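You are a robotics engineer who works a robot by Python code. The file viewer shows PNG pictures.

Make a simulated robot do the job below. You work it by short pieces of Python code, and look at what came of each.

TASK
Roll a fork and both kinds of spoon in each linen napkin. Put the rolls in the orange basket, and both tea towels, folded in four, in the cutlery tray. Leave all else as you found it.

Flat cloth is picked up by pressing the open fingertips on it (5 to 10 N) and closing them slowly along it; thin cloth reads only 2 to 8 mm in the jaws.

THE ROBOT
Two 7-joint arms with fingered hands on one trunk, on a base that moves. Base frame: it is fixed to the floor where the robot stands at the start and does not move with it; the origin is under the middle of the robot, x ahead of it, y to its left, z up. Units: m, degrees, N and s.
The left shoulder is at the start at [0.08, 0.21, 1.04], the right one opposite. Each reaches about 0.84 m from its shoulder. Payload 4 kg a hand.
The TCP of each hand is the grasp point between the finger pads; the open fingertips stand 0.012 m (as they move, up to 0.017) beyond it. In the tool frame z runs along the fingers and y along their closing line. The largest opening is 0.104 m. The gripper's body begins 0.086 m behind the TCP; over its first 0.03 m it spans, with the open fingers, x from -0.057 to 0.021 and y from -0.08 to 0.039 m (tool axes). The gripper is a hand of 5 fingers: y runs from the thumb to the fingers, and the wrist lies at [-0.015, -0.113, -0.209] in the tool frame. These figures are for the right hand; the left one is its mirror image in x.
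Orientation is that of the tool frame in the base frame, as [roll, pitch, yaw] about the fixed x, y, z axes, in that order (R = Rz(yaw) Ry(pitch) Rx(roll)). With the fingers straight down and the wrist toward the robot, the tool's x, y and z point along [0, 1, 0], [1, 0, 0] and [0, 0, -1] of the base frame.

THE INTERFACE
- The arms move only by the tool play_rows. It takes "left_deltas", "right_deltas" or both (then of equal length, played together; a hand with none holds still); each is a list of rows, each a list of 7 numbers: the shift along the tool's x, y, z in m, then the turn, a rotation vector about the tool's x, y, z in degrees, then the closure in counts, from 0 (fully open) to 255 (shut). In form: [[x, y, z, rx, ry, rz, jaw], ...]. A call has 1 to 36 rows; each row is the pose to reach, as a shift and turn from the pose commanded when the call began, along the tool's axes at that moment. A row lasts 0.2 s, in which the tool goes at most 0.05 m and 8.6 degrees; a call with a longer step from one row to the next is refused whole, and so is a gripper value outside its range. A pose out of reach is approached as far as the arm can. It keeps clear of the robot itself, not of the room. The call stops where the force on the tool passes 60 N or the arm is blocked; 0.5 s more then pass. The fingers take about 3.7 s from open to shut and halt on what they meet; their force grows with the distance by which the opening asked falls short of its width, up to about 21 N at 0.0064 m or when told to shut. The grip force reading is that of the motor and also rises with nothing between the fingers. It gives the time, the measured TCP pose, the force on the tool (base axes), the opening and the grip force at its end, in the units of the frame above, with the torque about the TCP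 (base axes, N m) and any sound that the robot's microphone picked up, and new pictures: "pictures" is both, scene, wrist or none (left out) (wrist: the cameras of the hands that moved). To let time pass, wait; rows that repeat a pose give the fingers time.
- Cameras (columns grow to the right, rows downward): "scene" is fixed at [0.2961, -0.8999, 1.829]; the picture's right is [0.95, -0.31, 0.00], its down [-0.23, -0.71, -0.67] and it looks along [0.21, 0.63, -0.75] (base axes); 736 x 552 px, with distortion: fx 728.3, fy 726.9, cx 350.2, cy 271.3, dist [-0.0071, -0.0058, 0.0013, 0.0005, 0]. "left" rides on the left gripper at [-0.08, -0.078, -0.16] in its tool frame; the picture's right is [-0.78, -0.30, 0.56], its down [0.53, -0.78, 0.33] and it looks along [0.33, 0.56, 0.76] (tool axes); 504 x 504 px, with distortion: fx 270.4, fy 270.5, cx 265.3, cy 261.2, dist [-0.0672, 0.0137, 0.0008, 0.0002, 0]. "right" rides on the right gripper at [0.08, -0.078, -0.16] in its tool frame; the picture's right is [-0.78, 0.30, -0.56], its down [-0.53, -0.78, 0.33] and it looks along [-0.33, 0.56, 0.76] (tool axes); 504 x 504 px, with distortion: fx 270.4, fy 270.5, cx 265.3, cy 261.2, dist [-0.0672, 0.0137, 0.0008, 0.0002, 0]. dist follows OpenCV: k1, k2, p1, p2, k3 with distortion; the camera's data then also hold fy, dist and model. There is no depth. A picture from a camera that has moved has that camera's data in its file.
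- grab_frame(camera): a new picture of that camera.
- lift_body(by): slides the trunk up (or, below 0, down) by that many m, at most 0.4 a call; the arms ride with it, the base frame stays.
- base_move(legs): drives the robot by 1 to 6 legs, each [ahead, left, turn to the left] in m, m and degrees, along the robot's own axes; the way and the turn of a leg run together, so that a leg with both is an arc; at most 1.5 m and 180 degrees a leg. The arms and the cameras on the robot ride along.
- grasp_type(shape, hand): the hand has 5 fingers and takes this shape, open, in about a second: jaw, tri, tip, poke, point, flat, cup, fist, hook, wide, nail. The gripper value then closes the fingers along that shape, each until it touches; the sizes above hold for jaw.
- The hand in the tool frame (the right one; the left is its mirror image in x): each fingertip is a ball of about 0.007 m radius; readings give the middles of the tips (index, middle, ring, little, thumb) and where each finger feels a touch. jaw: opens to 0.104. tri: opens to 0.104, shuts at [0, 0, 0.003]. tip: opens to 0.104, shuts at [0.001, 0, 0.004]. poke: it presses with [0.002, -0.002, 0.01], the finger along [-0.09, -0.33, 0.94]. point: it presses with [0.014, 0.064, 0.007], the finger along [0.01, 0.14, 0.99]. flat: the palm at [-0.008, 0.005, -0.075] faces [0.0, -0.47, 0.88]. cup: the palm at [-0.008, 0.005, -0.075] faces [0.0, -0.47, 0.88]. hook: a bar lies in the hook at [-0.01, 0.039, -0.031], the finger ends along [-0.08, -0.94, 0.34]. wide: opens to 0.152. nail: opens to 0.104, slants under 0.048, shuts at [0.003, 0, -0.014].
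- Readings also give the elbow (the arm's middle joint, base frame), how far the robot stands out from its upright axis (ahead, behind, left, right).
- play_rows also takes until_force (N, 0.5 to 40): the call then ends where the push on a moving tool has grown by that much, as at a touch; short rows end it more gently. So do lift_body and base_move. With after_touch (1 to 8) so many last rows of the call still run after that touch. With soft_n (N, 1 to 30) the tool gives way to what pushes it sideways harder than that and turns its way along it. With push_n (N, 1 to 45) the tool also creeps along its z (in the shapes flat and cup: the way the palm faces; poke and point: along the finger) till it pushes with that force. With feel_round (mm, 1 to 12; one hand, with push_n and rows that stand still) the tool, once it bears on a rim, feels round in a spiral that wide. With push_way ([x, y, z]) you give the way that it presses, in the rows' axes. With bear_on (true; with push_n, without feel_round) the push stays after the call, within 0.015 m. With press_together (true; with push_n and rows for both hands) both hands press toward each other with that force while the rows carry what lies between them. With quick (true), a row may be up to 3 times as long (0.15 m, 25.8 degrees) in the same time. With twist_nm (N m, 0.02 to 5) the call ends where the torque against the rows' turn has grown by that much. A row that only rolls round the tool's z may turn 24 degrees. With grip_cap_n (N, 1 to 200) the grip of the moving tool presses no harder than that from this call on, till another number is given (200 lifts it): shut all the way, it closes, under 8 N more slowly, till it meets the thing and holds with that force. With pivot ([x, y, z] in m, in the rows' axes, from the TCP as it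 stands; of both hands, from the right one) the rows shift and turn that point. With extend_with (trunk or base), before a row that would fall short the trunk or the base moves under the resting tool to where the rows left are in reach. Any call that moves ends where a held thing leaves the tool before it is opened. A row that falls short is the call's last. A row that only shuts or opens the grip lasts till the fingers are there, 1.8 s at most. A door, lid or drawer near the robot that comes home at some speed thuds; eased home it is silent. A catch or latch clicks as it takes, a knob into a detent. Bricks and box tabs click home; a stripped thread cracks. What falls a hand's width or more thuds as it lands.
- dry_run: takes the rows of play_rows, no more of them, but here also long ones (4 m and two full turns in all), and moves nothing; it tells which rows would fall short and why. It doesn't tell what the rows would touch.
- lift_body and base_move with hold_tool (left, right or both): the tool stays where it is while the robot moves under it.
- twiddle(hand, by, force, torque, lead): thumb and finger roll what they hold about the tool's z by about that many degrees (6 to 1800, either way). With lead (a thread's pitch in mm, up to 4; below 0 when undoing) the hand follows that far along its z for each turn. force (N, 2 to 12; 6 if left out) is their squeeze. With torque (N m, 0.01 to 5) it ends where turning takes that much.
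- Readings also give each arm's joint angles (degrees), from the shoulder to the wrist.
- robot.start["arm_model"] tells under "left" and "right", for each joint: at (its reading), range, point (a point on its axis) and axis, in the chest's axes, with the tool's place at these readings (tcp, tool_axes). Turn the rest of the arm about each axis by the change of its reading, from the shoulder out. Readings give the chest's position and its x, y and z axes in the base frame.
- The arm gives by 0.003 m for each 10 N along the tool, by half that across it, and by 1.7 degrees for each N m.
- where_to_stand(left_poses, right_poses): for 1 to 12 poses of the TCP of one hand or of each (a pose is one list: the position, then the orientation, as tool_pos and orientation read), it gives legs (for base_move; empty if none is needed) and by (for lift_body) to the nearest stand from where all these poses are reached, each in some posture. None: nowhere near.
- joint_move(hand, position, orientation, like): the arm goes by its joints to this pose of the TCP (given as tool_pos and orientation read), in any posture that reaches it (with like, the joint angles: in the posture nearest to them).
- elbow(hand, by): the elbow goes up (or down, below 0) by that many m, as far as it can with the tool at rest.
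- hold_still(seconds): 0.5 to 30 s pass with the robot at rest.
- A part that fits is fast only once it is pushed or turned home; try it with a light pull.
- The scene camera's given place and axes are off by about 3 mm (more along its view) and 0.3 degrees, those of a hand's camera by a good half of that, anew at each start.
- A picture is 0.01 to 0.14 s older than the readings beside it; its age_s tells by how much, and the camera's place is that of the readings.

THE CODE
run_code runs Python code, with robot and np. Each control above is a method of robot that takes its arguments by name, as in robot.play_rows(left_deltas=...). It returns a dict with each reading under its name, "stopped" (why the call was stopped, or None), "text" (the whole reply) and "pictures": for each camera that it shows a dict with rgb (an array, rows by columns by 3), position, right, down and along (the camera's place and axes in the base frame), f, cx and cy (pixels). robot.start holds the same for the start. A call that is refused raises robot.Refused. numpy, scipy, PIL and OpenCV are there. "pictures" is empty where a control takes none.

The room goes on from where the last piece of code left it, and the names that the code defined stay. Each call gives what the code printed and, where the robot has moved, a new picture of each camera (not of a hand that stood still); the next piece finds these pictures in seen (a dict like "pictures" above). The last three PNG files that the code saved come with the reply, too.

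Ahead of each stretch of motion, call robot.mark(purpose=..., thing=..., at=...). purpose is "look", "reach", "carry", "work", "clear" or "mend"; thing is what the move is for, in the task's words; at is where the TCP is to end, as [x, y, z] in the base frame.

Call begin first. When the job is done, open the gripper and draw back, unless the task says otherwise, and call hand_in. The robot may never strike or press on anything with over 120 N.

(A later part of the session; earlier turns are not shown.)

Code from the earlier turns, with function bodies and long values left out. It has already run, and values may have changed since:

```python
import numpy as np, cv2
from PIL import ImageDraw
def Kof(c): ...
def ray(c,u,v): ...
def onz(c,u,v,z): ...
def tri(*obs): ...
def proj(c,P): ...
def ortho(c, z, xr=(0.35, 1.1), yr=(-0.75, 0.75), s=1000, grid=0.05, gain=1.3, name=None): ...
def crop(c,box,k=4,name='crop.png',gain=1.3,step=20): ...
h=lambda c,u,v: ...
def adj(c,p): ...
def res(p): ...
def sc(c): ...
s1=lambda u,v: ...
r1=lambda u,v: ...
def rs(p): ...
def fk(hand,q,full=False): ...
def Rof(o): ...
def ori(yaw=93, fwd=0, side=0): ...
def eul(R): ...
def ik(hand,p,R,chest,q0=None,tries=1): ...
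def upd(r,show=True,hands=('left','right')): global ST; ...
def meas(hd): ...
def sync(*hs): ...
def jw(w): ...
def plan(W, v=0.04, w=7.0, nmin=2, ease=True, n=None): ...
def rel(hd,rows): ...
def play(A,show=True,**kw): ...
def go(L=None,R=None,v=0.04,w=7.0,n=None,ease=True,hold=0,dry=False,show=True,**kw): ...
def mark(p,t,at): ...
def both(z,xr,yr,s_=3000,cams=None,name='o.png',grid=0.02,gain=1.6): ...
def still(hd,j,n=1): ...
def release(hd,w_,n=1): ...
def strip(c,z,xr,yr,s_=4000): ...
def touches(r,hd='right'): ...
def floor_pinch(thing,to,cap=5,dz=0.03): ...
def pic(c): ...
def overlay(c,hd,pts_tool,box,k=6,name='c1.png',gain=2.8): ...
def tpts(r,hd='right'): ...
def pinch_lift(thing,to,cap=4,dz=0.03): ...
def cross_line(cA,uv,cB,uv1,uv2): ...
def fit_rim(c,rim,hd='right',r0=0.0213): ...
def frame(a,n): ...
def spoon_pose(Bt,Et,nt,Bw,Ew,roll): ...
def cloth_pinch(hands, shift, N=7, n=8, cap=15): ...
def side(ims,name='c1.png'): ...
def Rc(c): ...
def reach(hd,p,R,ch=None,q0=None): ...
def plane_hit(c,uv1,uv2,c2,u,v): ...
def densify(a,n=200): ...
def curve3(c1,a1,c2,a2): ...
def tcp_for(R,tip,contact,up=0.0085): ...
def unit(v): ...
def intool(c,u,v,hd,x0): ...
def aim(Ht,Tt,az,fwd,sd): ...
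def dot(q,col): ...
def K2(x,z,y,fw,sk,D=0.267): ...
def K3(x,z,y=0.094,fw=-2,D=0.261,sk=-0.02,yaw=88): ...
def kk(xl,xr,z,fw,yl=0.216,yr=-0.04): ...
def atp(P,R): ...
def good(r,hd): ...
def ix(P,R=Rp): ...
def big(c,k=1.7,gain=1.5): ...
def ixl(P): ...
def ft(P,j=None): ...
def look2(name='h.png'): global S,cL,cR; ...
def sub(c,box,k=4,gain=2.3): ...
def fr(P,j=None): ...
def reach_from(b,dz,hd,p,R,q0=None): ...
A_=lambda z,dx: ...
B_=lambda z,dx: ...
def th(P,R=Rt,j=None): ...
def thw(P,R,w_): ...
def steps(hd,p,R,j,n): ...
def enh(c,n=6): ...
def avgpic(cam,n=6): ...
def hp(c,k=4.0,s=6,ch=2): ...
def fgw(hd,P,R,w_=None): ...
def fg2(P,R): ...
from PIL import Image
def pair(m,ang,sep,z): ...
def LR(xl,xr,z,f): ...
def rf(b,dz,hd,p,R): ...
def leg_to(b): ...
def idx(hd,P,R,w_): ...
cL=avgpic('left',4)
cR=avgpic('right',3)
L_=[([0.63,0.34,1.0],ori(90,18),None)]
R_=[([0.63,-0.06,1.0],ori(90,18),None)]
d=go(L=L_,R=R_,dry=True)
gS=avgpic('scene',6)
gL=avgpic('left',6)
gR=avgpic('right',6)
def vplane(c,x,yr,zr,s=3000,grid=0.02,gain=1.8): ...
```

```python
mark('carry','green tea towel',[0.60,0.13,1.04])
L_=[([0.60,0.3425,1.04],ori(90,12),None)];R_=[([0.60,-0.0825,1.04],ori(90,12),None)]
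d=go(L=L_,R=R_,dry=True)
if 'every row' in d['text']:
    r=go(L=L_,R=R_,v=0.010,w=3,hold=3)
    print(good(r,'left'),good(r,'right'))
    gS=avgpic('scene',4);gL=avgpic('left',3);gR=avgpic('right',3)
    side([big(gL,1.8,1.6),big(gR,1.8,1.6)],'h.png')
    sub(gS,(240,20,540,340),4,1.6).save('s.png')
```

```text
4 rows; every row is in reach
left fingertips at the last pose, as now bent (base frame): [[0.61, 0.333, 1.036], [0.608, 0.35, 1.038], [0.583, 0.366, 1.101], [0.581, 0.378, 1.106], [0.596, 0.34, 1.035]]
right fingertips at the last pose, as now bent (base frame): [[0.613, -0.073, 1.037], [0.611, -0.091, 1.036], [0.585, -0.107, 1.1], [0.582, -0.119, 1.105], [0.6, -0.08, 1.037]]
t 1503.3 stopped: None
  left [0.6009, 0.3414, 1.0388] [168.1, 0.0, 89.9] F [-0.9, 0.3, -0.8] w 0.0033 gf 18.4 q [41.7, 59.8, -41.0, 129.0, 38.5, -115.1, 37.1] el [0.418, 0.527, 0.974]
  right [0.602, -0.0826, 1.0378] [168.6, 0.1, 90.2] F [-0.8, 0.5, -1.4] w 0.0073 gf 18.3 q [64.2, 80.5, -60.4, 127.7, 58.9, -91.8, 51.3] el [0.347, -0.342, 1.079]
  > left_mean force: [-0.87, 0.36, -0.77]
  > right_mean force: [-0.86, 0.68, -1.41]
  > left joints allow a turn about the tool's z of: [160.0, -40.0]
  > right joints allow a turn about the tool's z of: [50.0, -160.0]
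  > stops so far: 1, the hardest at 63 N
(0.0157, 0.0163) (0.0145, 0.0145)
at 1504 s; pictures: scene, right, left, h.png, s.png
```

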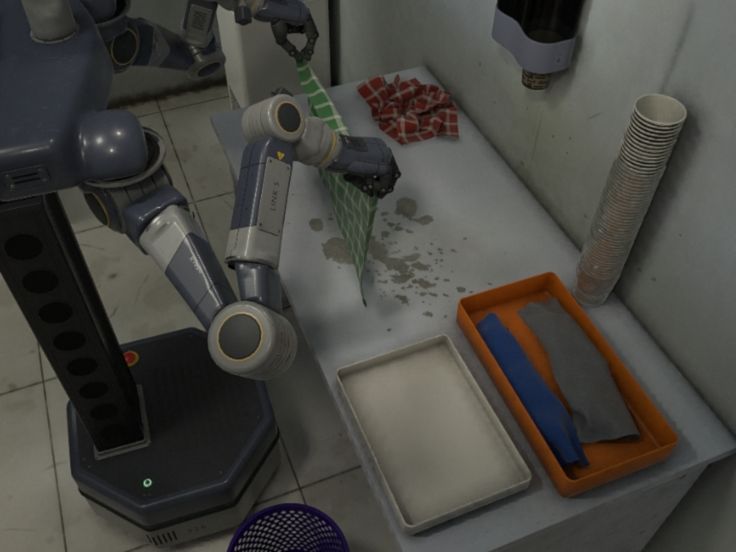

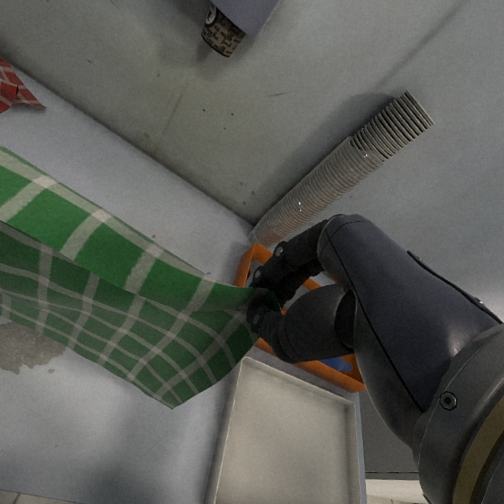

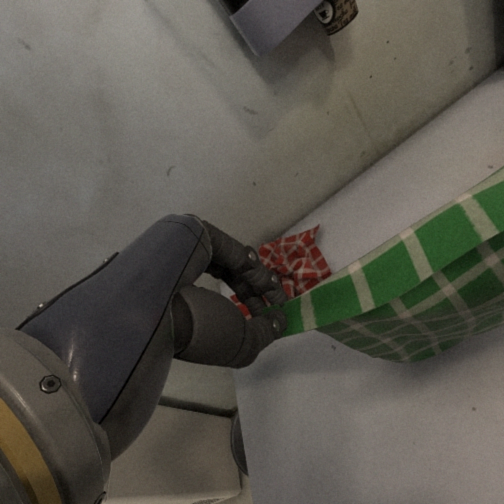

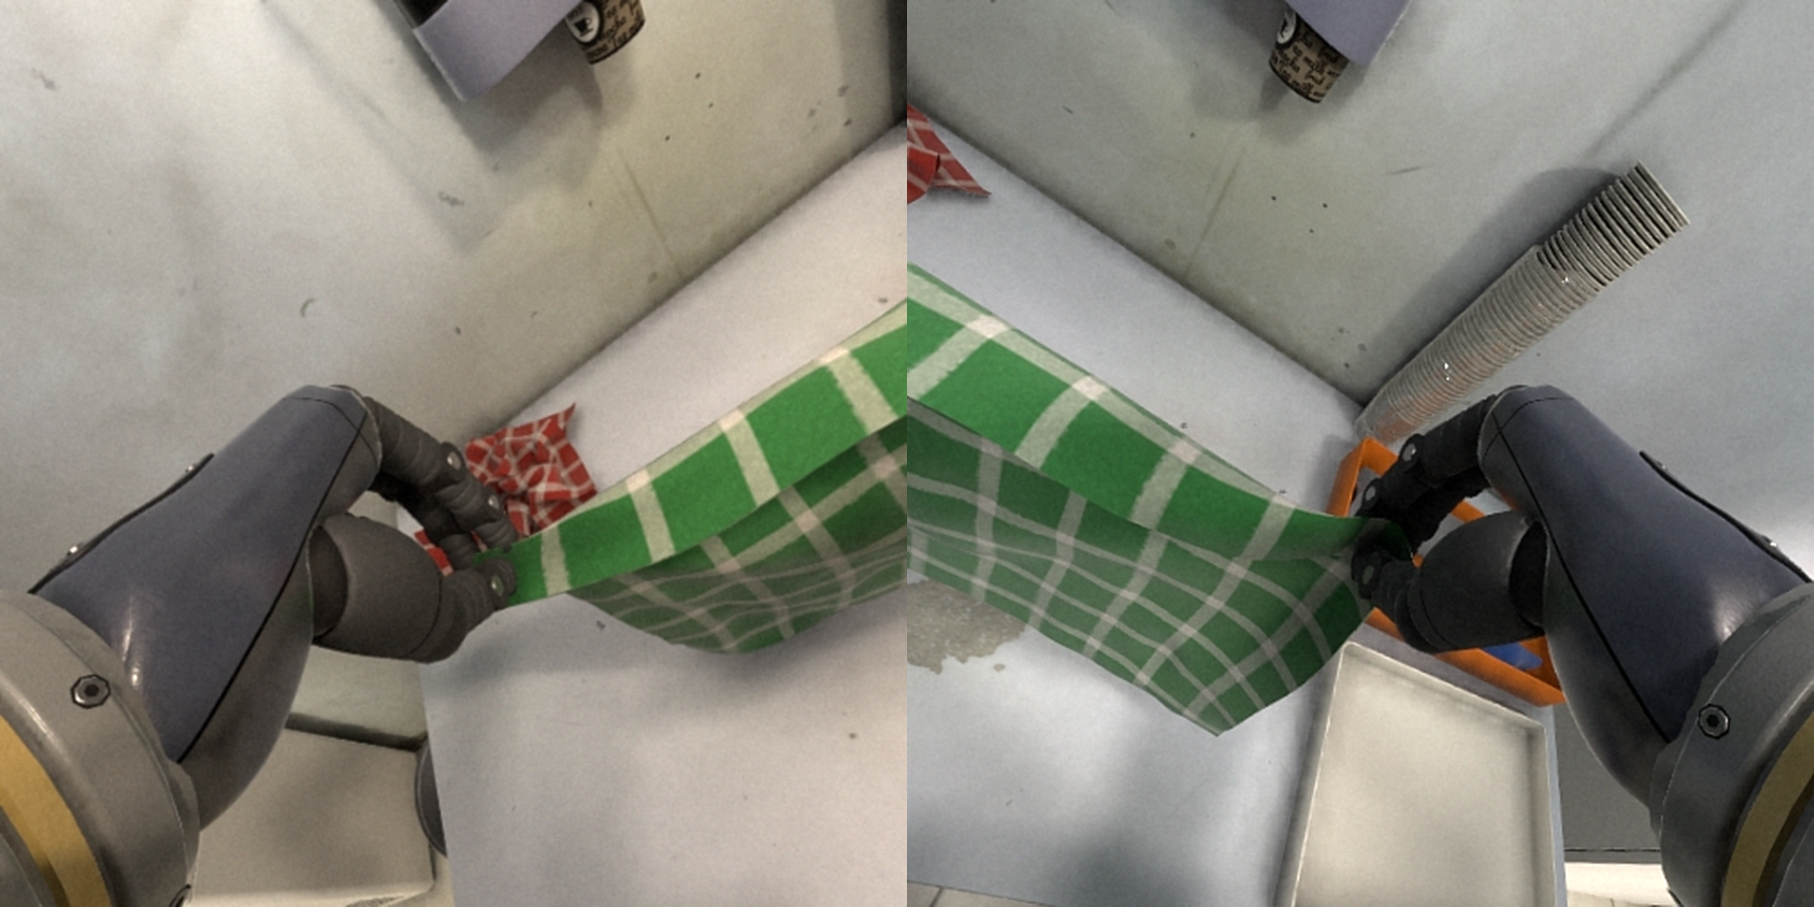

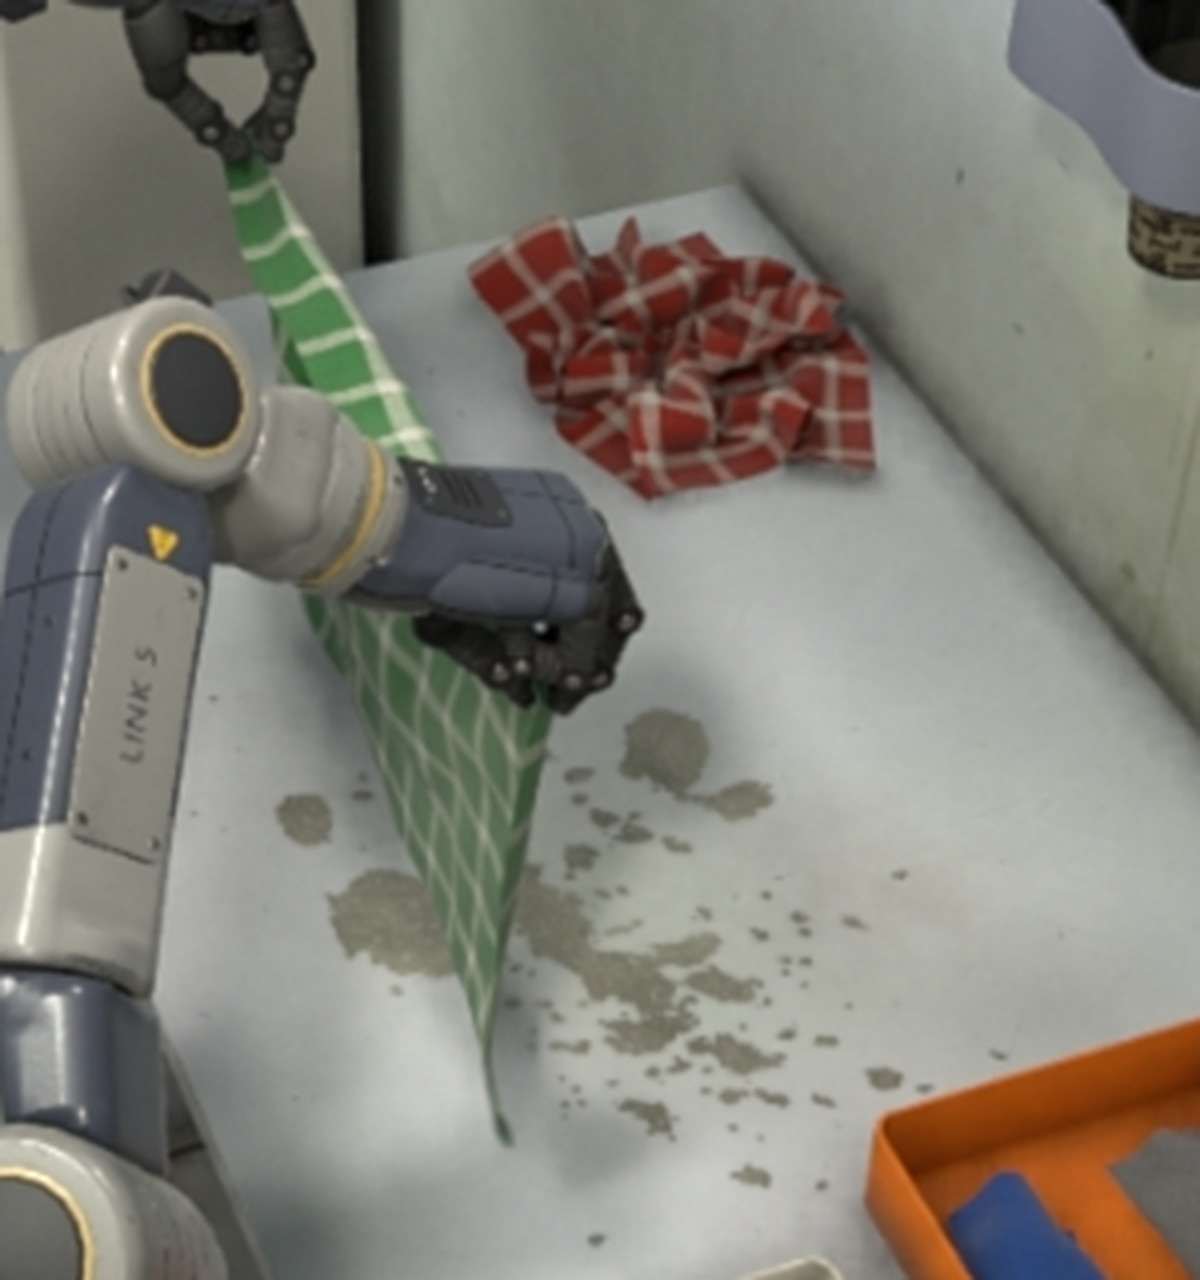

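```python
print(tri((gS,367,306.25),(gR,174,409)))
for z in (0.77,0.79,0.81):print(onz(gL,412,363,z))
side([sub(gL,(230,230,504,380),4,1.9),sub(gR,(100,250,300,420),4,2.0)],'h.png')
```

```text
(array([ 0.5768, -0.1263,  0.804 ]), [0.0017, 0.0017])
[0.61141159 0.29947943 0.77      ]
[0.60557321 0.29763872 0.79      ]
[0.59973483 0.295798   0.81      ]
at 1504 s; pictures: h.png
```

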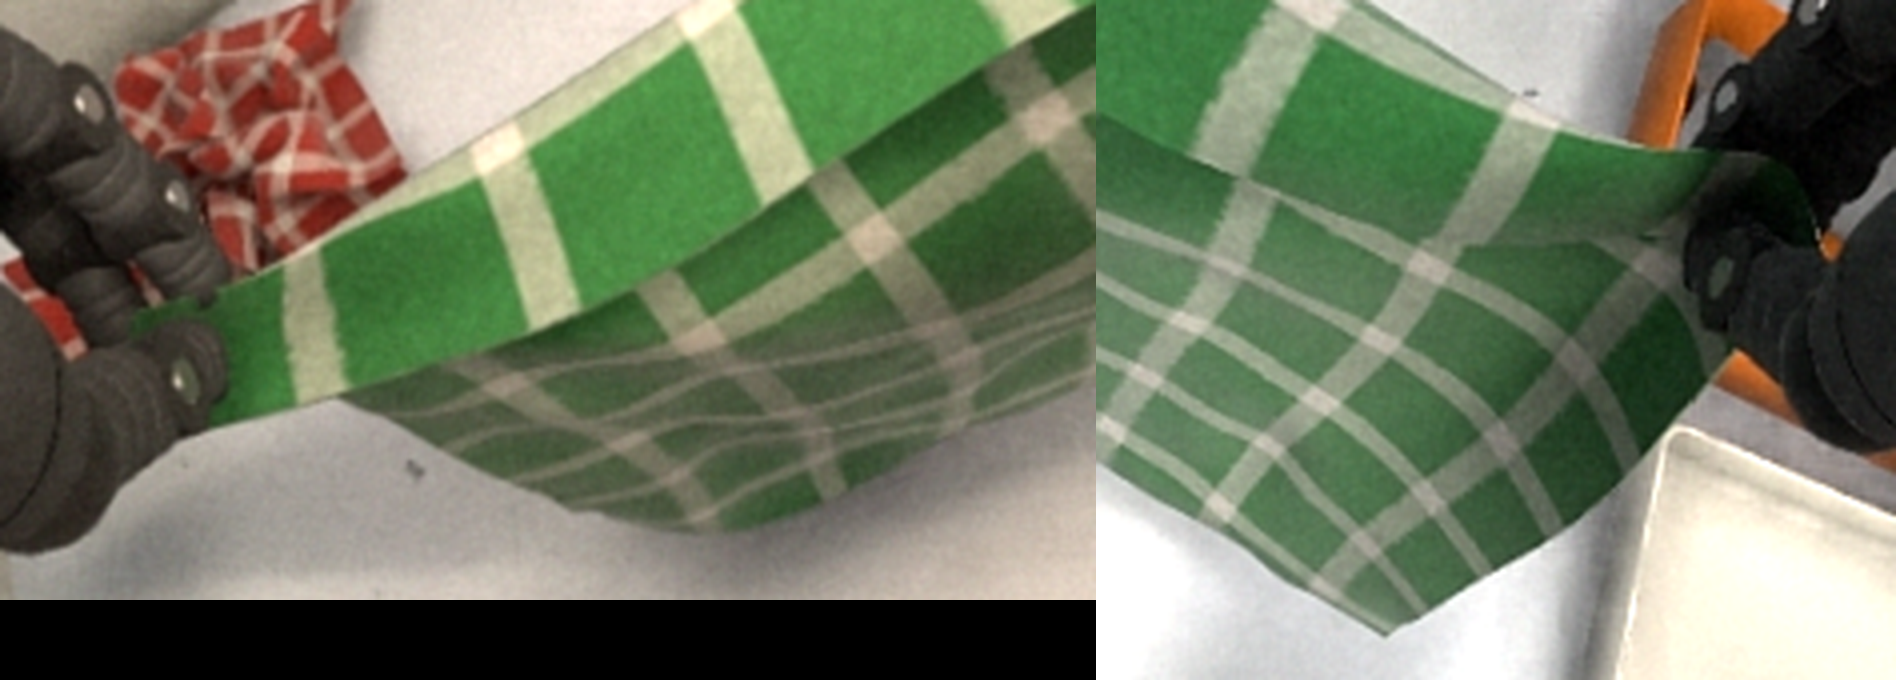

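```python
mark('work','green tea towel',[0.77,0.13,0.87])
def LRg(x,z,f,yl=0.3415,yr=-0.0815):return ([x,yl,z],ori(90,f),None),([x,yr,z],ori(90,f),None)
W=[LRg(0.61,0.985,14),LRg(0.69,0.93,12),LRg(0.77,0.875,8)]
L_=[a for a,b_ in W];R_=[b_ for a,b_ in W]
d=go(L=L_,R=R_,dry=True)
if 'every row' in d['text']:
    r=go(L=L_,R=R_,v=0.016,w=3,hold=1)
    print(good(r,'left'),good(r,'right'))
    gS=avgpic('scene',4);gL=avgpic('left',3);gR=avgpic('right',3)
    side([big(gL,1.8,1.6),big(gR,1.8,1.6)],'h.png')
    sub(gS,(240,60,540,340),4,1.6).save('s.png')
```

```text
9 rows; every row is in reach
left fingertips at the last pose, as now bent (base frame): [[0.779, 0.332, 0.87], [0.777, 0.349, 0.872], [0.757, 0.366, 0.937], [0.755, 0.378, 0.942], [0.765, 0.339, 0.87]]
right fingertips at the last pose, as now bent (base frame): [[0.781, -0.073, 0.869], [0.779, -0.091, 0.869], [0.758, -0.106, 0.935], [0.755, -0.118, 0.939], [0.768, -0.08, 0.87]]
t 1507.7 stopped: None
  left [0.7704, 0.3408, 0.8731] [172.0, 0.0, 89.8] F [-1.9, -0.7, 0.6] w 0.0033 gf 17.8 q [40.1, 50.3, -60.6, 90.4, 24.4, -72.8, 29.4] el [0.399, 0.508, 0.939]
  right [0.7704, -0.0817, 0.871] [172.5, 0.0, 90.3] F [-1.6, 1.3, -1.1] w 0.0073 gf 17.6 q [48.6, 66.7, -81.1, 89.2, 38.1, -62.5, 41.7] el [0.401, -0.289, 1.016]
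  > left joints allow a turn about the tool's z of: [130.0, -150.0]
  > right joints allow a turn about the tool's z of: [150.0, -130.0]
  > stops so far: 1, the hardest at 63 N
(0.0157, 0.0163) (0.0145, 0.0145)
at 1508 s; pictures: scene, right, left, h.png, s.png
```

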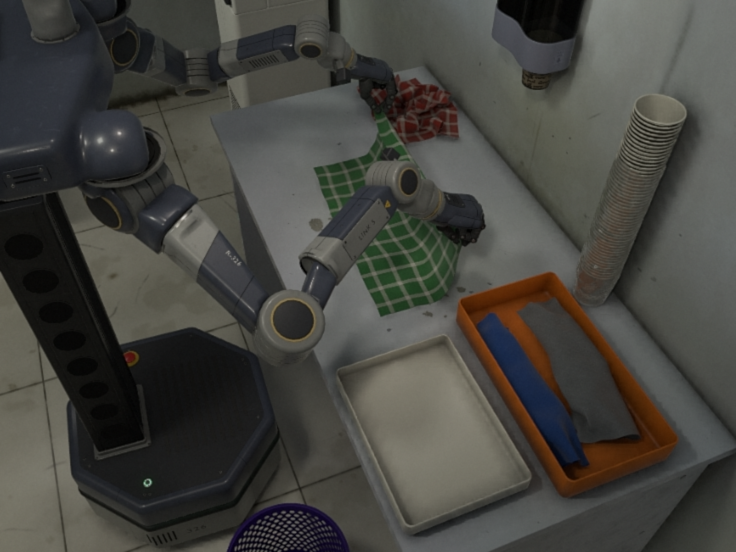

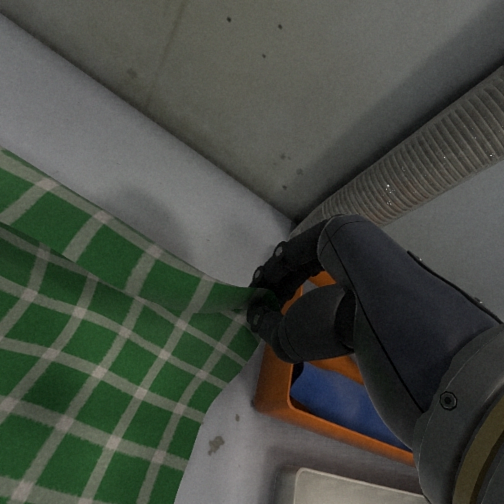

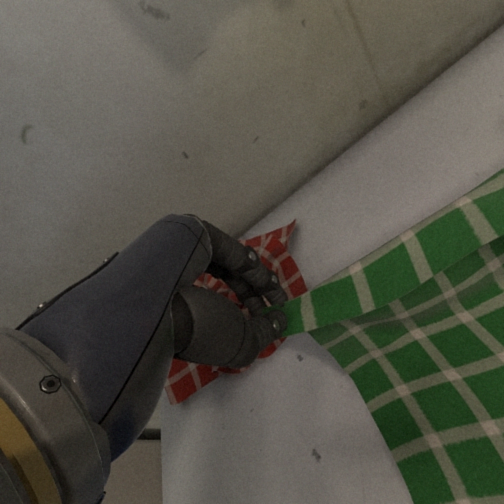

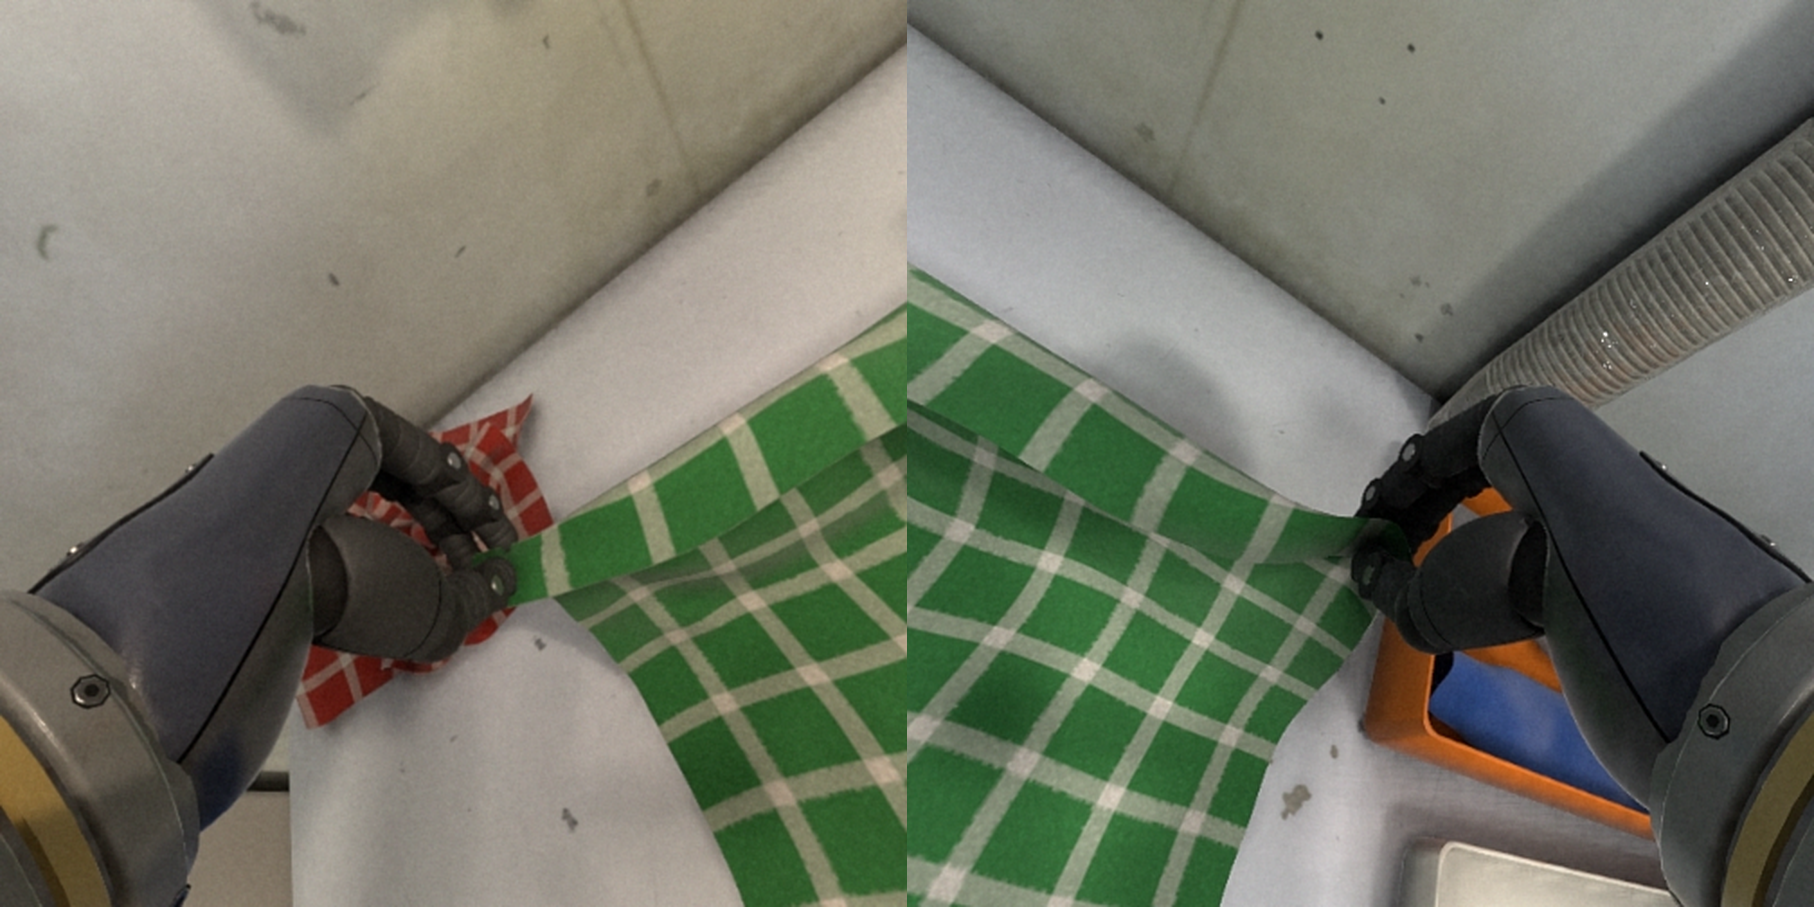

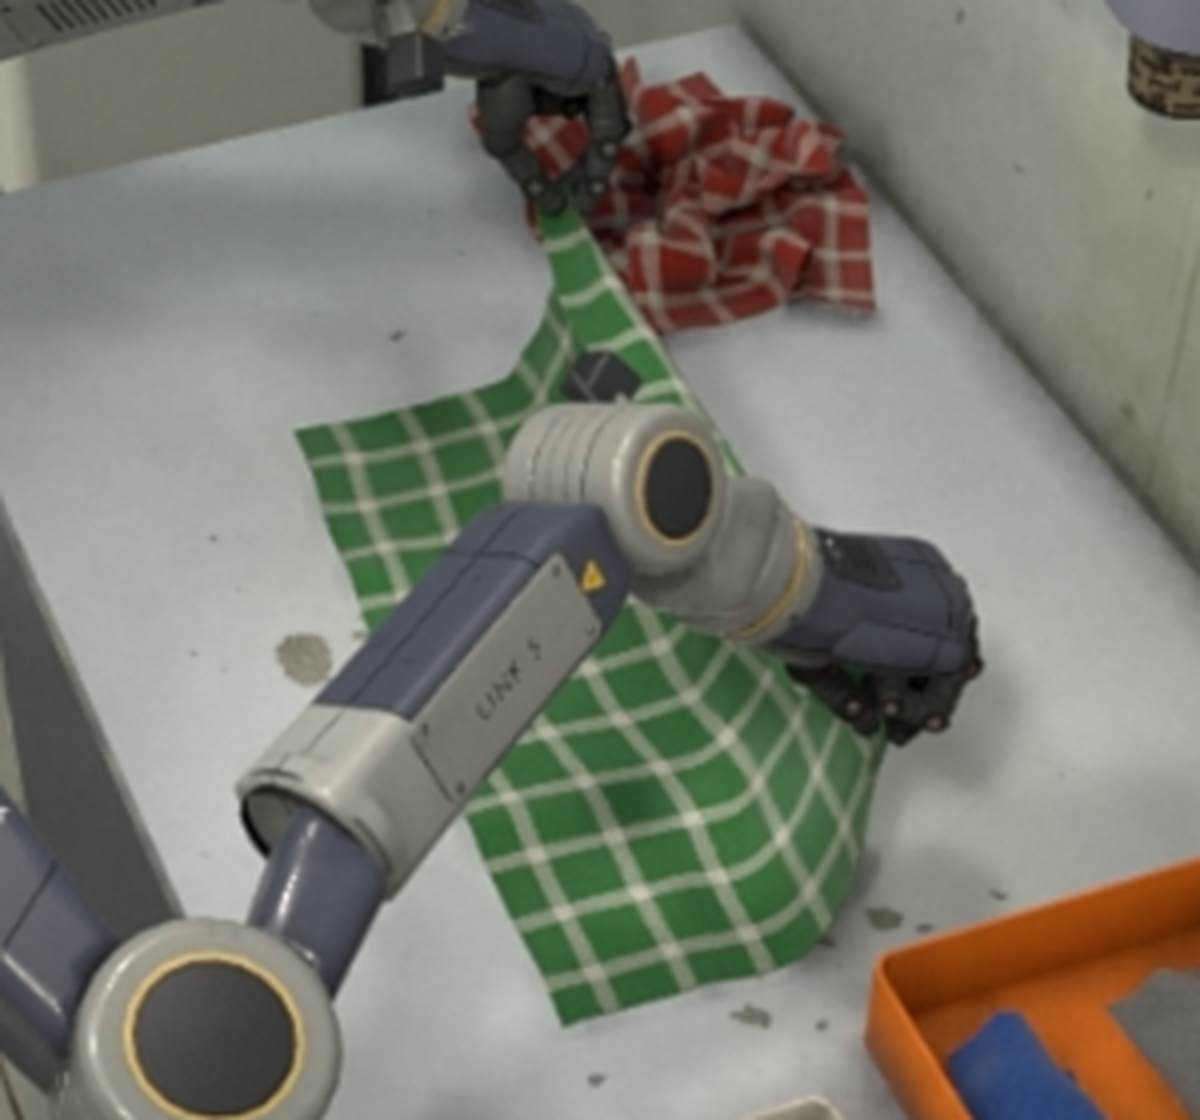

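```python
gS=avgpic('scene',10)
ortho(gS,0.752,(0.55,0.85),(-0.18,0.40),3000,0.02,1.8).save('o.png')
both(0.752,(0.6,0.82),(-0.16,0.38),s_=3000,cams=[gL,gR],name='h.png',gain=1.8)
```

```text
at 1508 s; pictures: o.png, h.png
```

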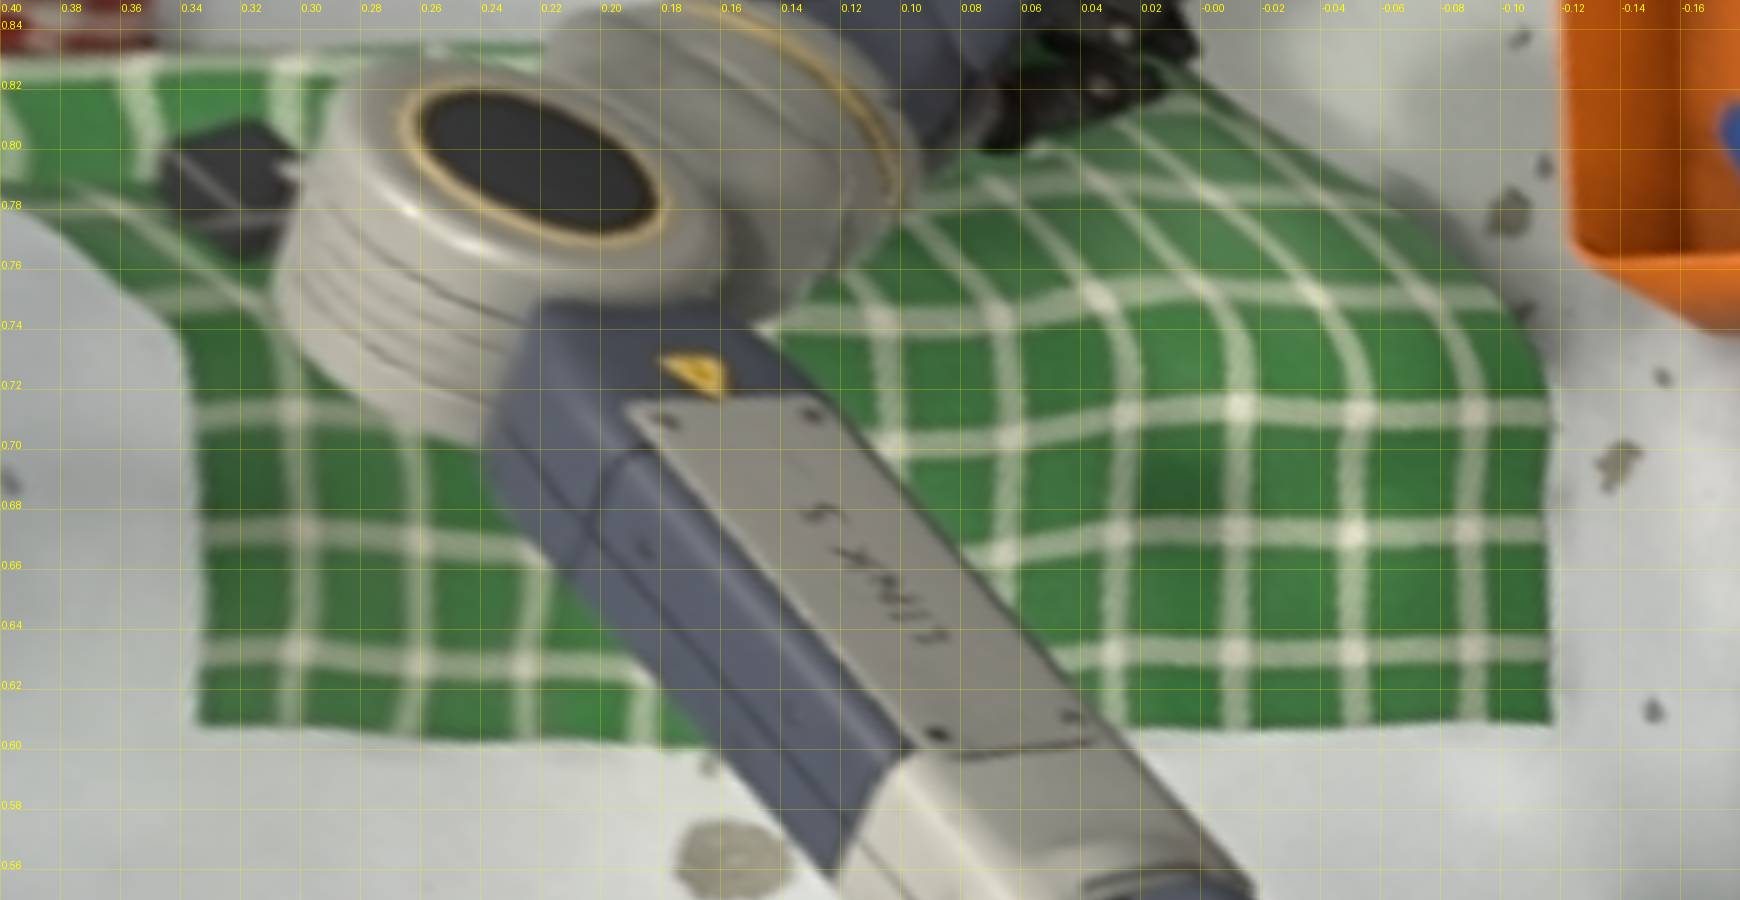

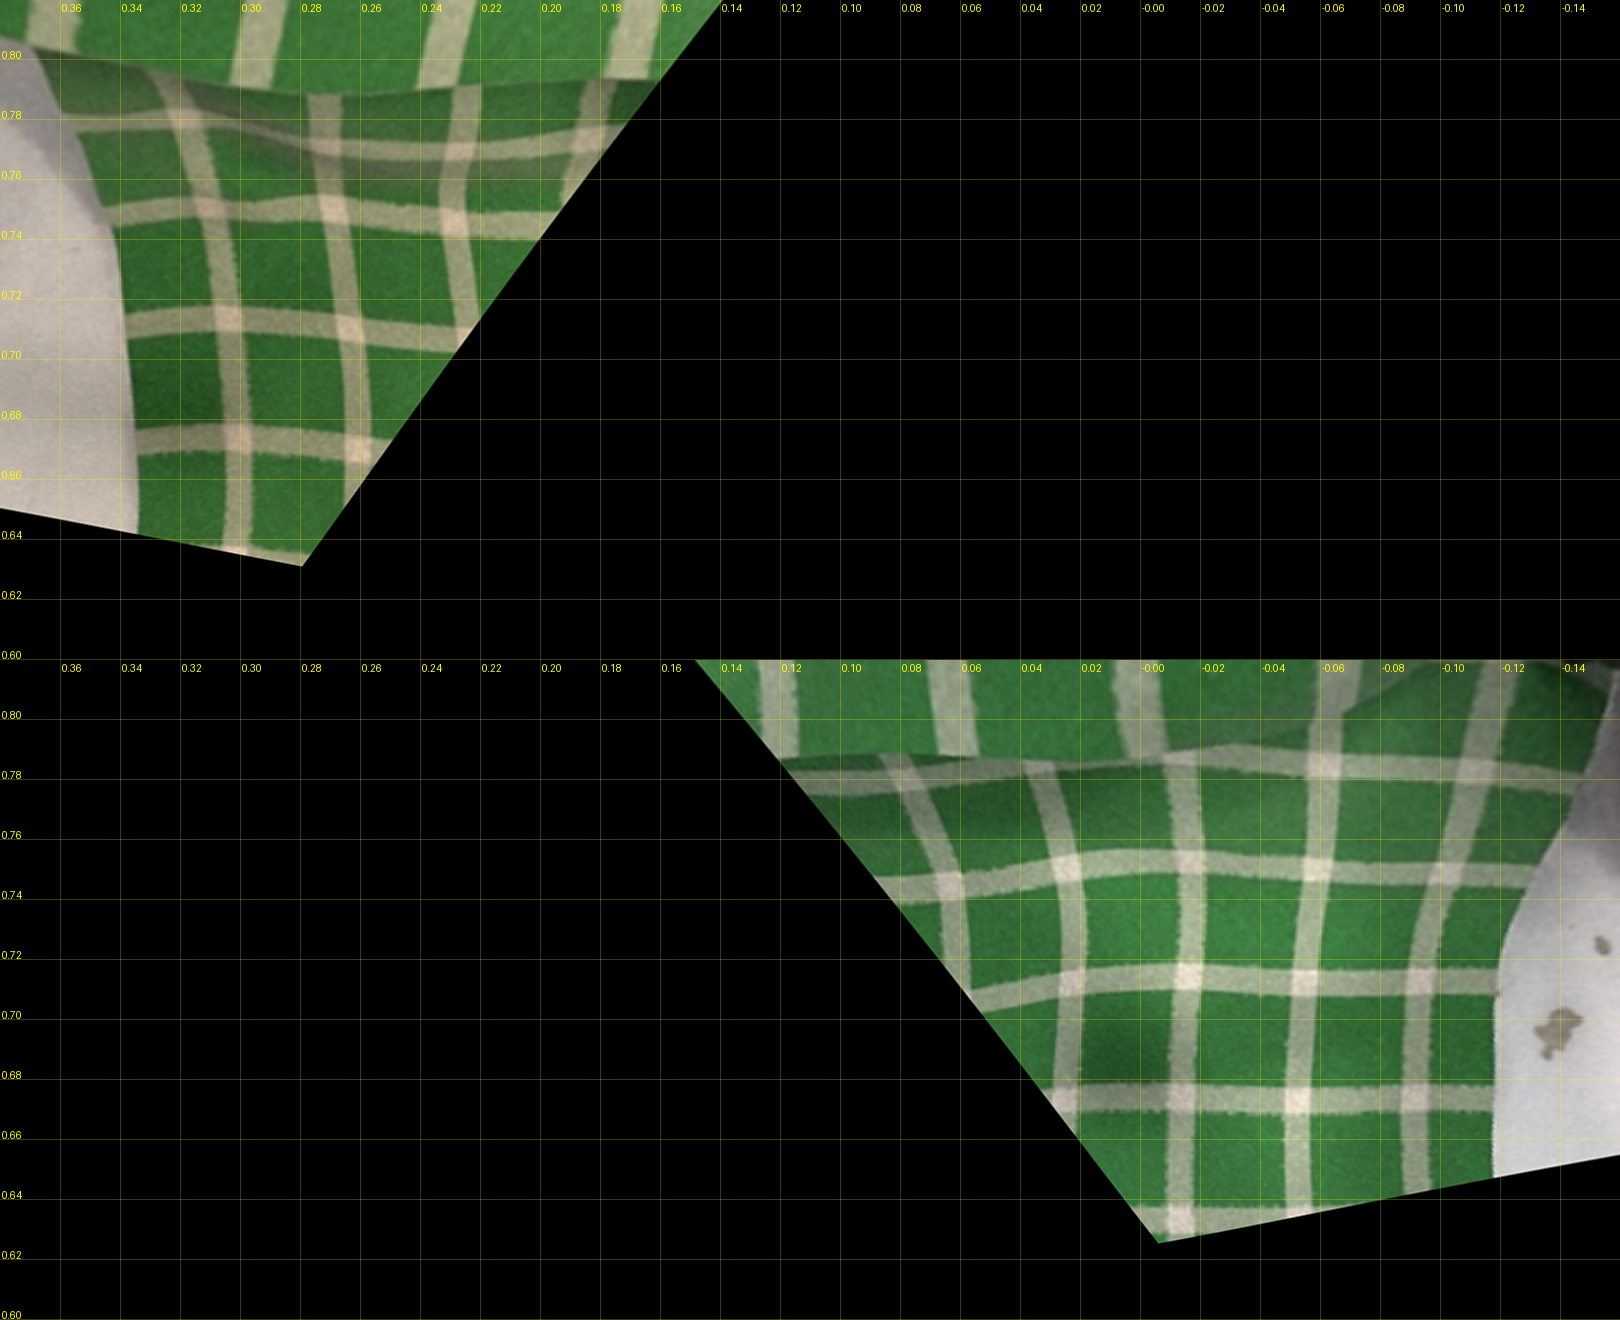

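```python
for z in (0.868,0.878):
    print([onz(gL,u/1.8,v/1.8,z).round(3).tolist() for u,v in [(548,535),(637,482),(733,420),(838,355)]])
    print([onz(gR,(u-907)/1.8,v/1.8,z).round(3).tolist() for u,v in [(1283,500),(1185,450),(1092,388),(990,327)]])
print(proj(gS,np.array([[0.775,0.30,0.875]])), tri((gL,637/1.8,482/1.8),(gS,240+597/4,60+268/4)),tri((gL,733/1.8,420/1.8),(gS,240+643/4,60+340/4)))
```

```text
[[0.77, 0.316, 0.868], [0.769, 0.277, 0.868], [0.771, 0.239, 0.868], [0.771, 0.202, 0.868]]
[[0.773, -0.039, 0.868], [0.77, 0.0, 0.868], [0.771, 0.036, 0.868], [0.77, 0.07, 0.868]]
[[0.763, 0.312, 0.878], [0.763, 0.276, 0.878], [0.764, 0.24, 0.878], [0.764, 0.206, 0.878]]
[[0.767, -0.037, 0.878], [0.763, 0.0, 0.878], [0.764, 0.033, 0.878], [0.763, 0.065, 0.878]]
[[389.50359603 117.26292988]] (array([0.767 , 0.2763, 0.8692]), [0.0013, 0.0013]) (array([0.7801, 0.2358, 0.849 ]), [0.0026, 0.0026])
at 1508 s; pictures: none, as the robot has not moved
```

```python
mark('work','green tea towel',[0.655,0.117,0.775])
W=[LRg(0.772,0.845,6,0.333,-0.090),LRg(0.745,0.835,5,0.328,-0.095),LRg(0.705,0.818,3,0.3275,-0.0945),LRg(0.672,0.795,1,0.3275,-0.0945),LRg(0.655,0.780,0,0.3275,-0.0945)]
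L_=[a for a,b_ in W];R_=[b_ for a,b_ in W]
d=go(L=L_,R=R_,dry=True)
if 'every row' in d['text']:
    r=go(L=L_,R=R_,v=0.012,w=3,hold=1)
    print(good(r,'left'),good(r,'right'))
    gS=avgpic('scene',4);gL=avgpic('left',3);gR=avgpic('right',3)
    side([big(gL,1.8,1.6),big(gR,1.8,1.6)],'h.png')
    both(0.756,(0.56,0.80),(-0.16,0.38),s_=3000,cams=[gL,gR],name='o.png',gain=1.8)
```

```text
7 rows; every row is in reach
left fingertips at the last pose, as now bent (base frame): [[0.664, 0.318, 0.774], [0.662, 0.335, 0.776], [0.651, 0.352, 0.843], [0.65, 0.364, 0.848], [0.65, 0.325, 0.776]]
right fingertips at the last pose, as now bent (base frame): [[0.665, -0.086, 0.774], [0.663, -0.104, 0.775], [0.651, -0.12, 0.842], [0.649, -0.132, 0.847], [0.652, -0.093, 0.777]]
t 1511.5 stopped: None
  left [0.6549, 0.3268, 0.779] [-179.9, -0.3, 90.0] F [-0.4, -0.6, 1.0] w 0.0033 gf 17.9 q [57.2, 29.5, -76.4, 104.3, 13.1, -76.2, 27.4] el [0.3, 0.482, 0.875]
  right [0.654, -0.0949, 0.7774] [-179.3, 0.3, 90.2] F [-1.6, -0.4, -0.3] w 0.0073 gf 17.9 q [66.8, 54.8, -96.9, 103.0, 30.4, -63.8, 42.5] el [0.314, -0.304, 0.967]
  > left joints allow a turn about the tool's z of: [200.0, -70.0]
  > right joints allow a turn about the tool's z of: [140.0, -190.0]
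  > stops so far: 1, the hardest at 63 N
(0.0157, 0.0163) (0.0145, 0.0145)
at 1512 s; pictures: scene, right, left, h.png, o.png
```

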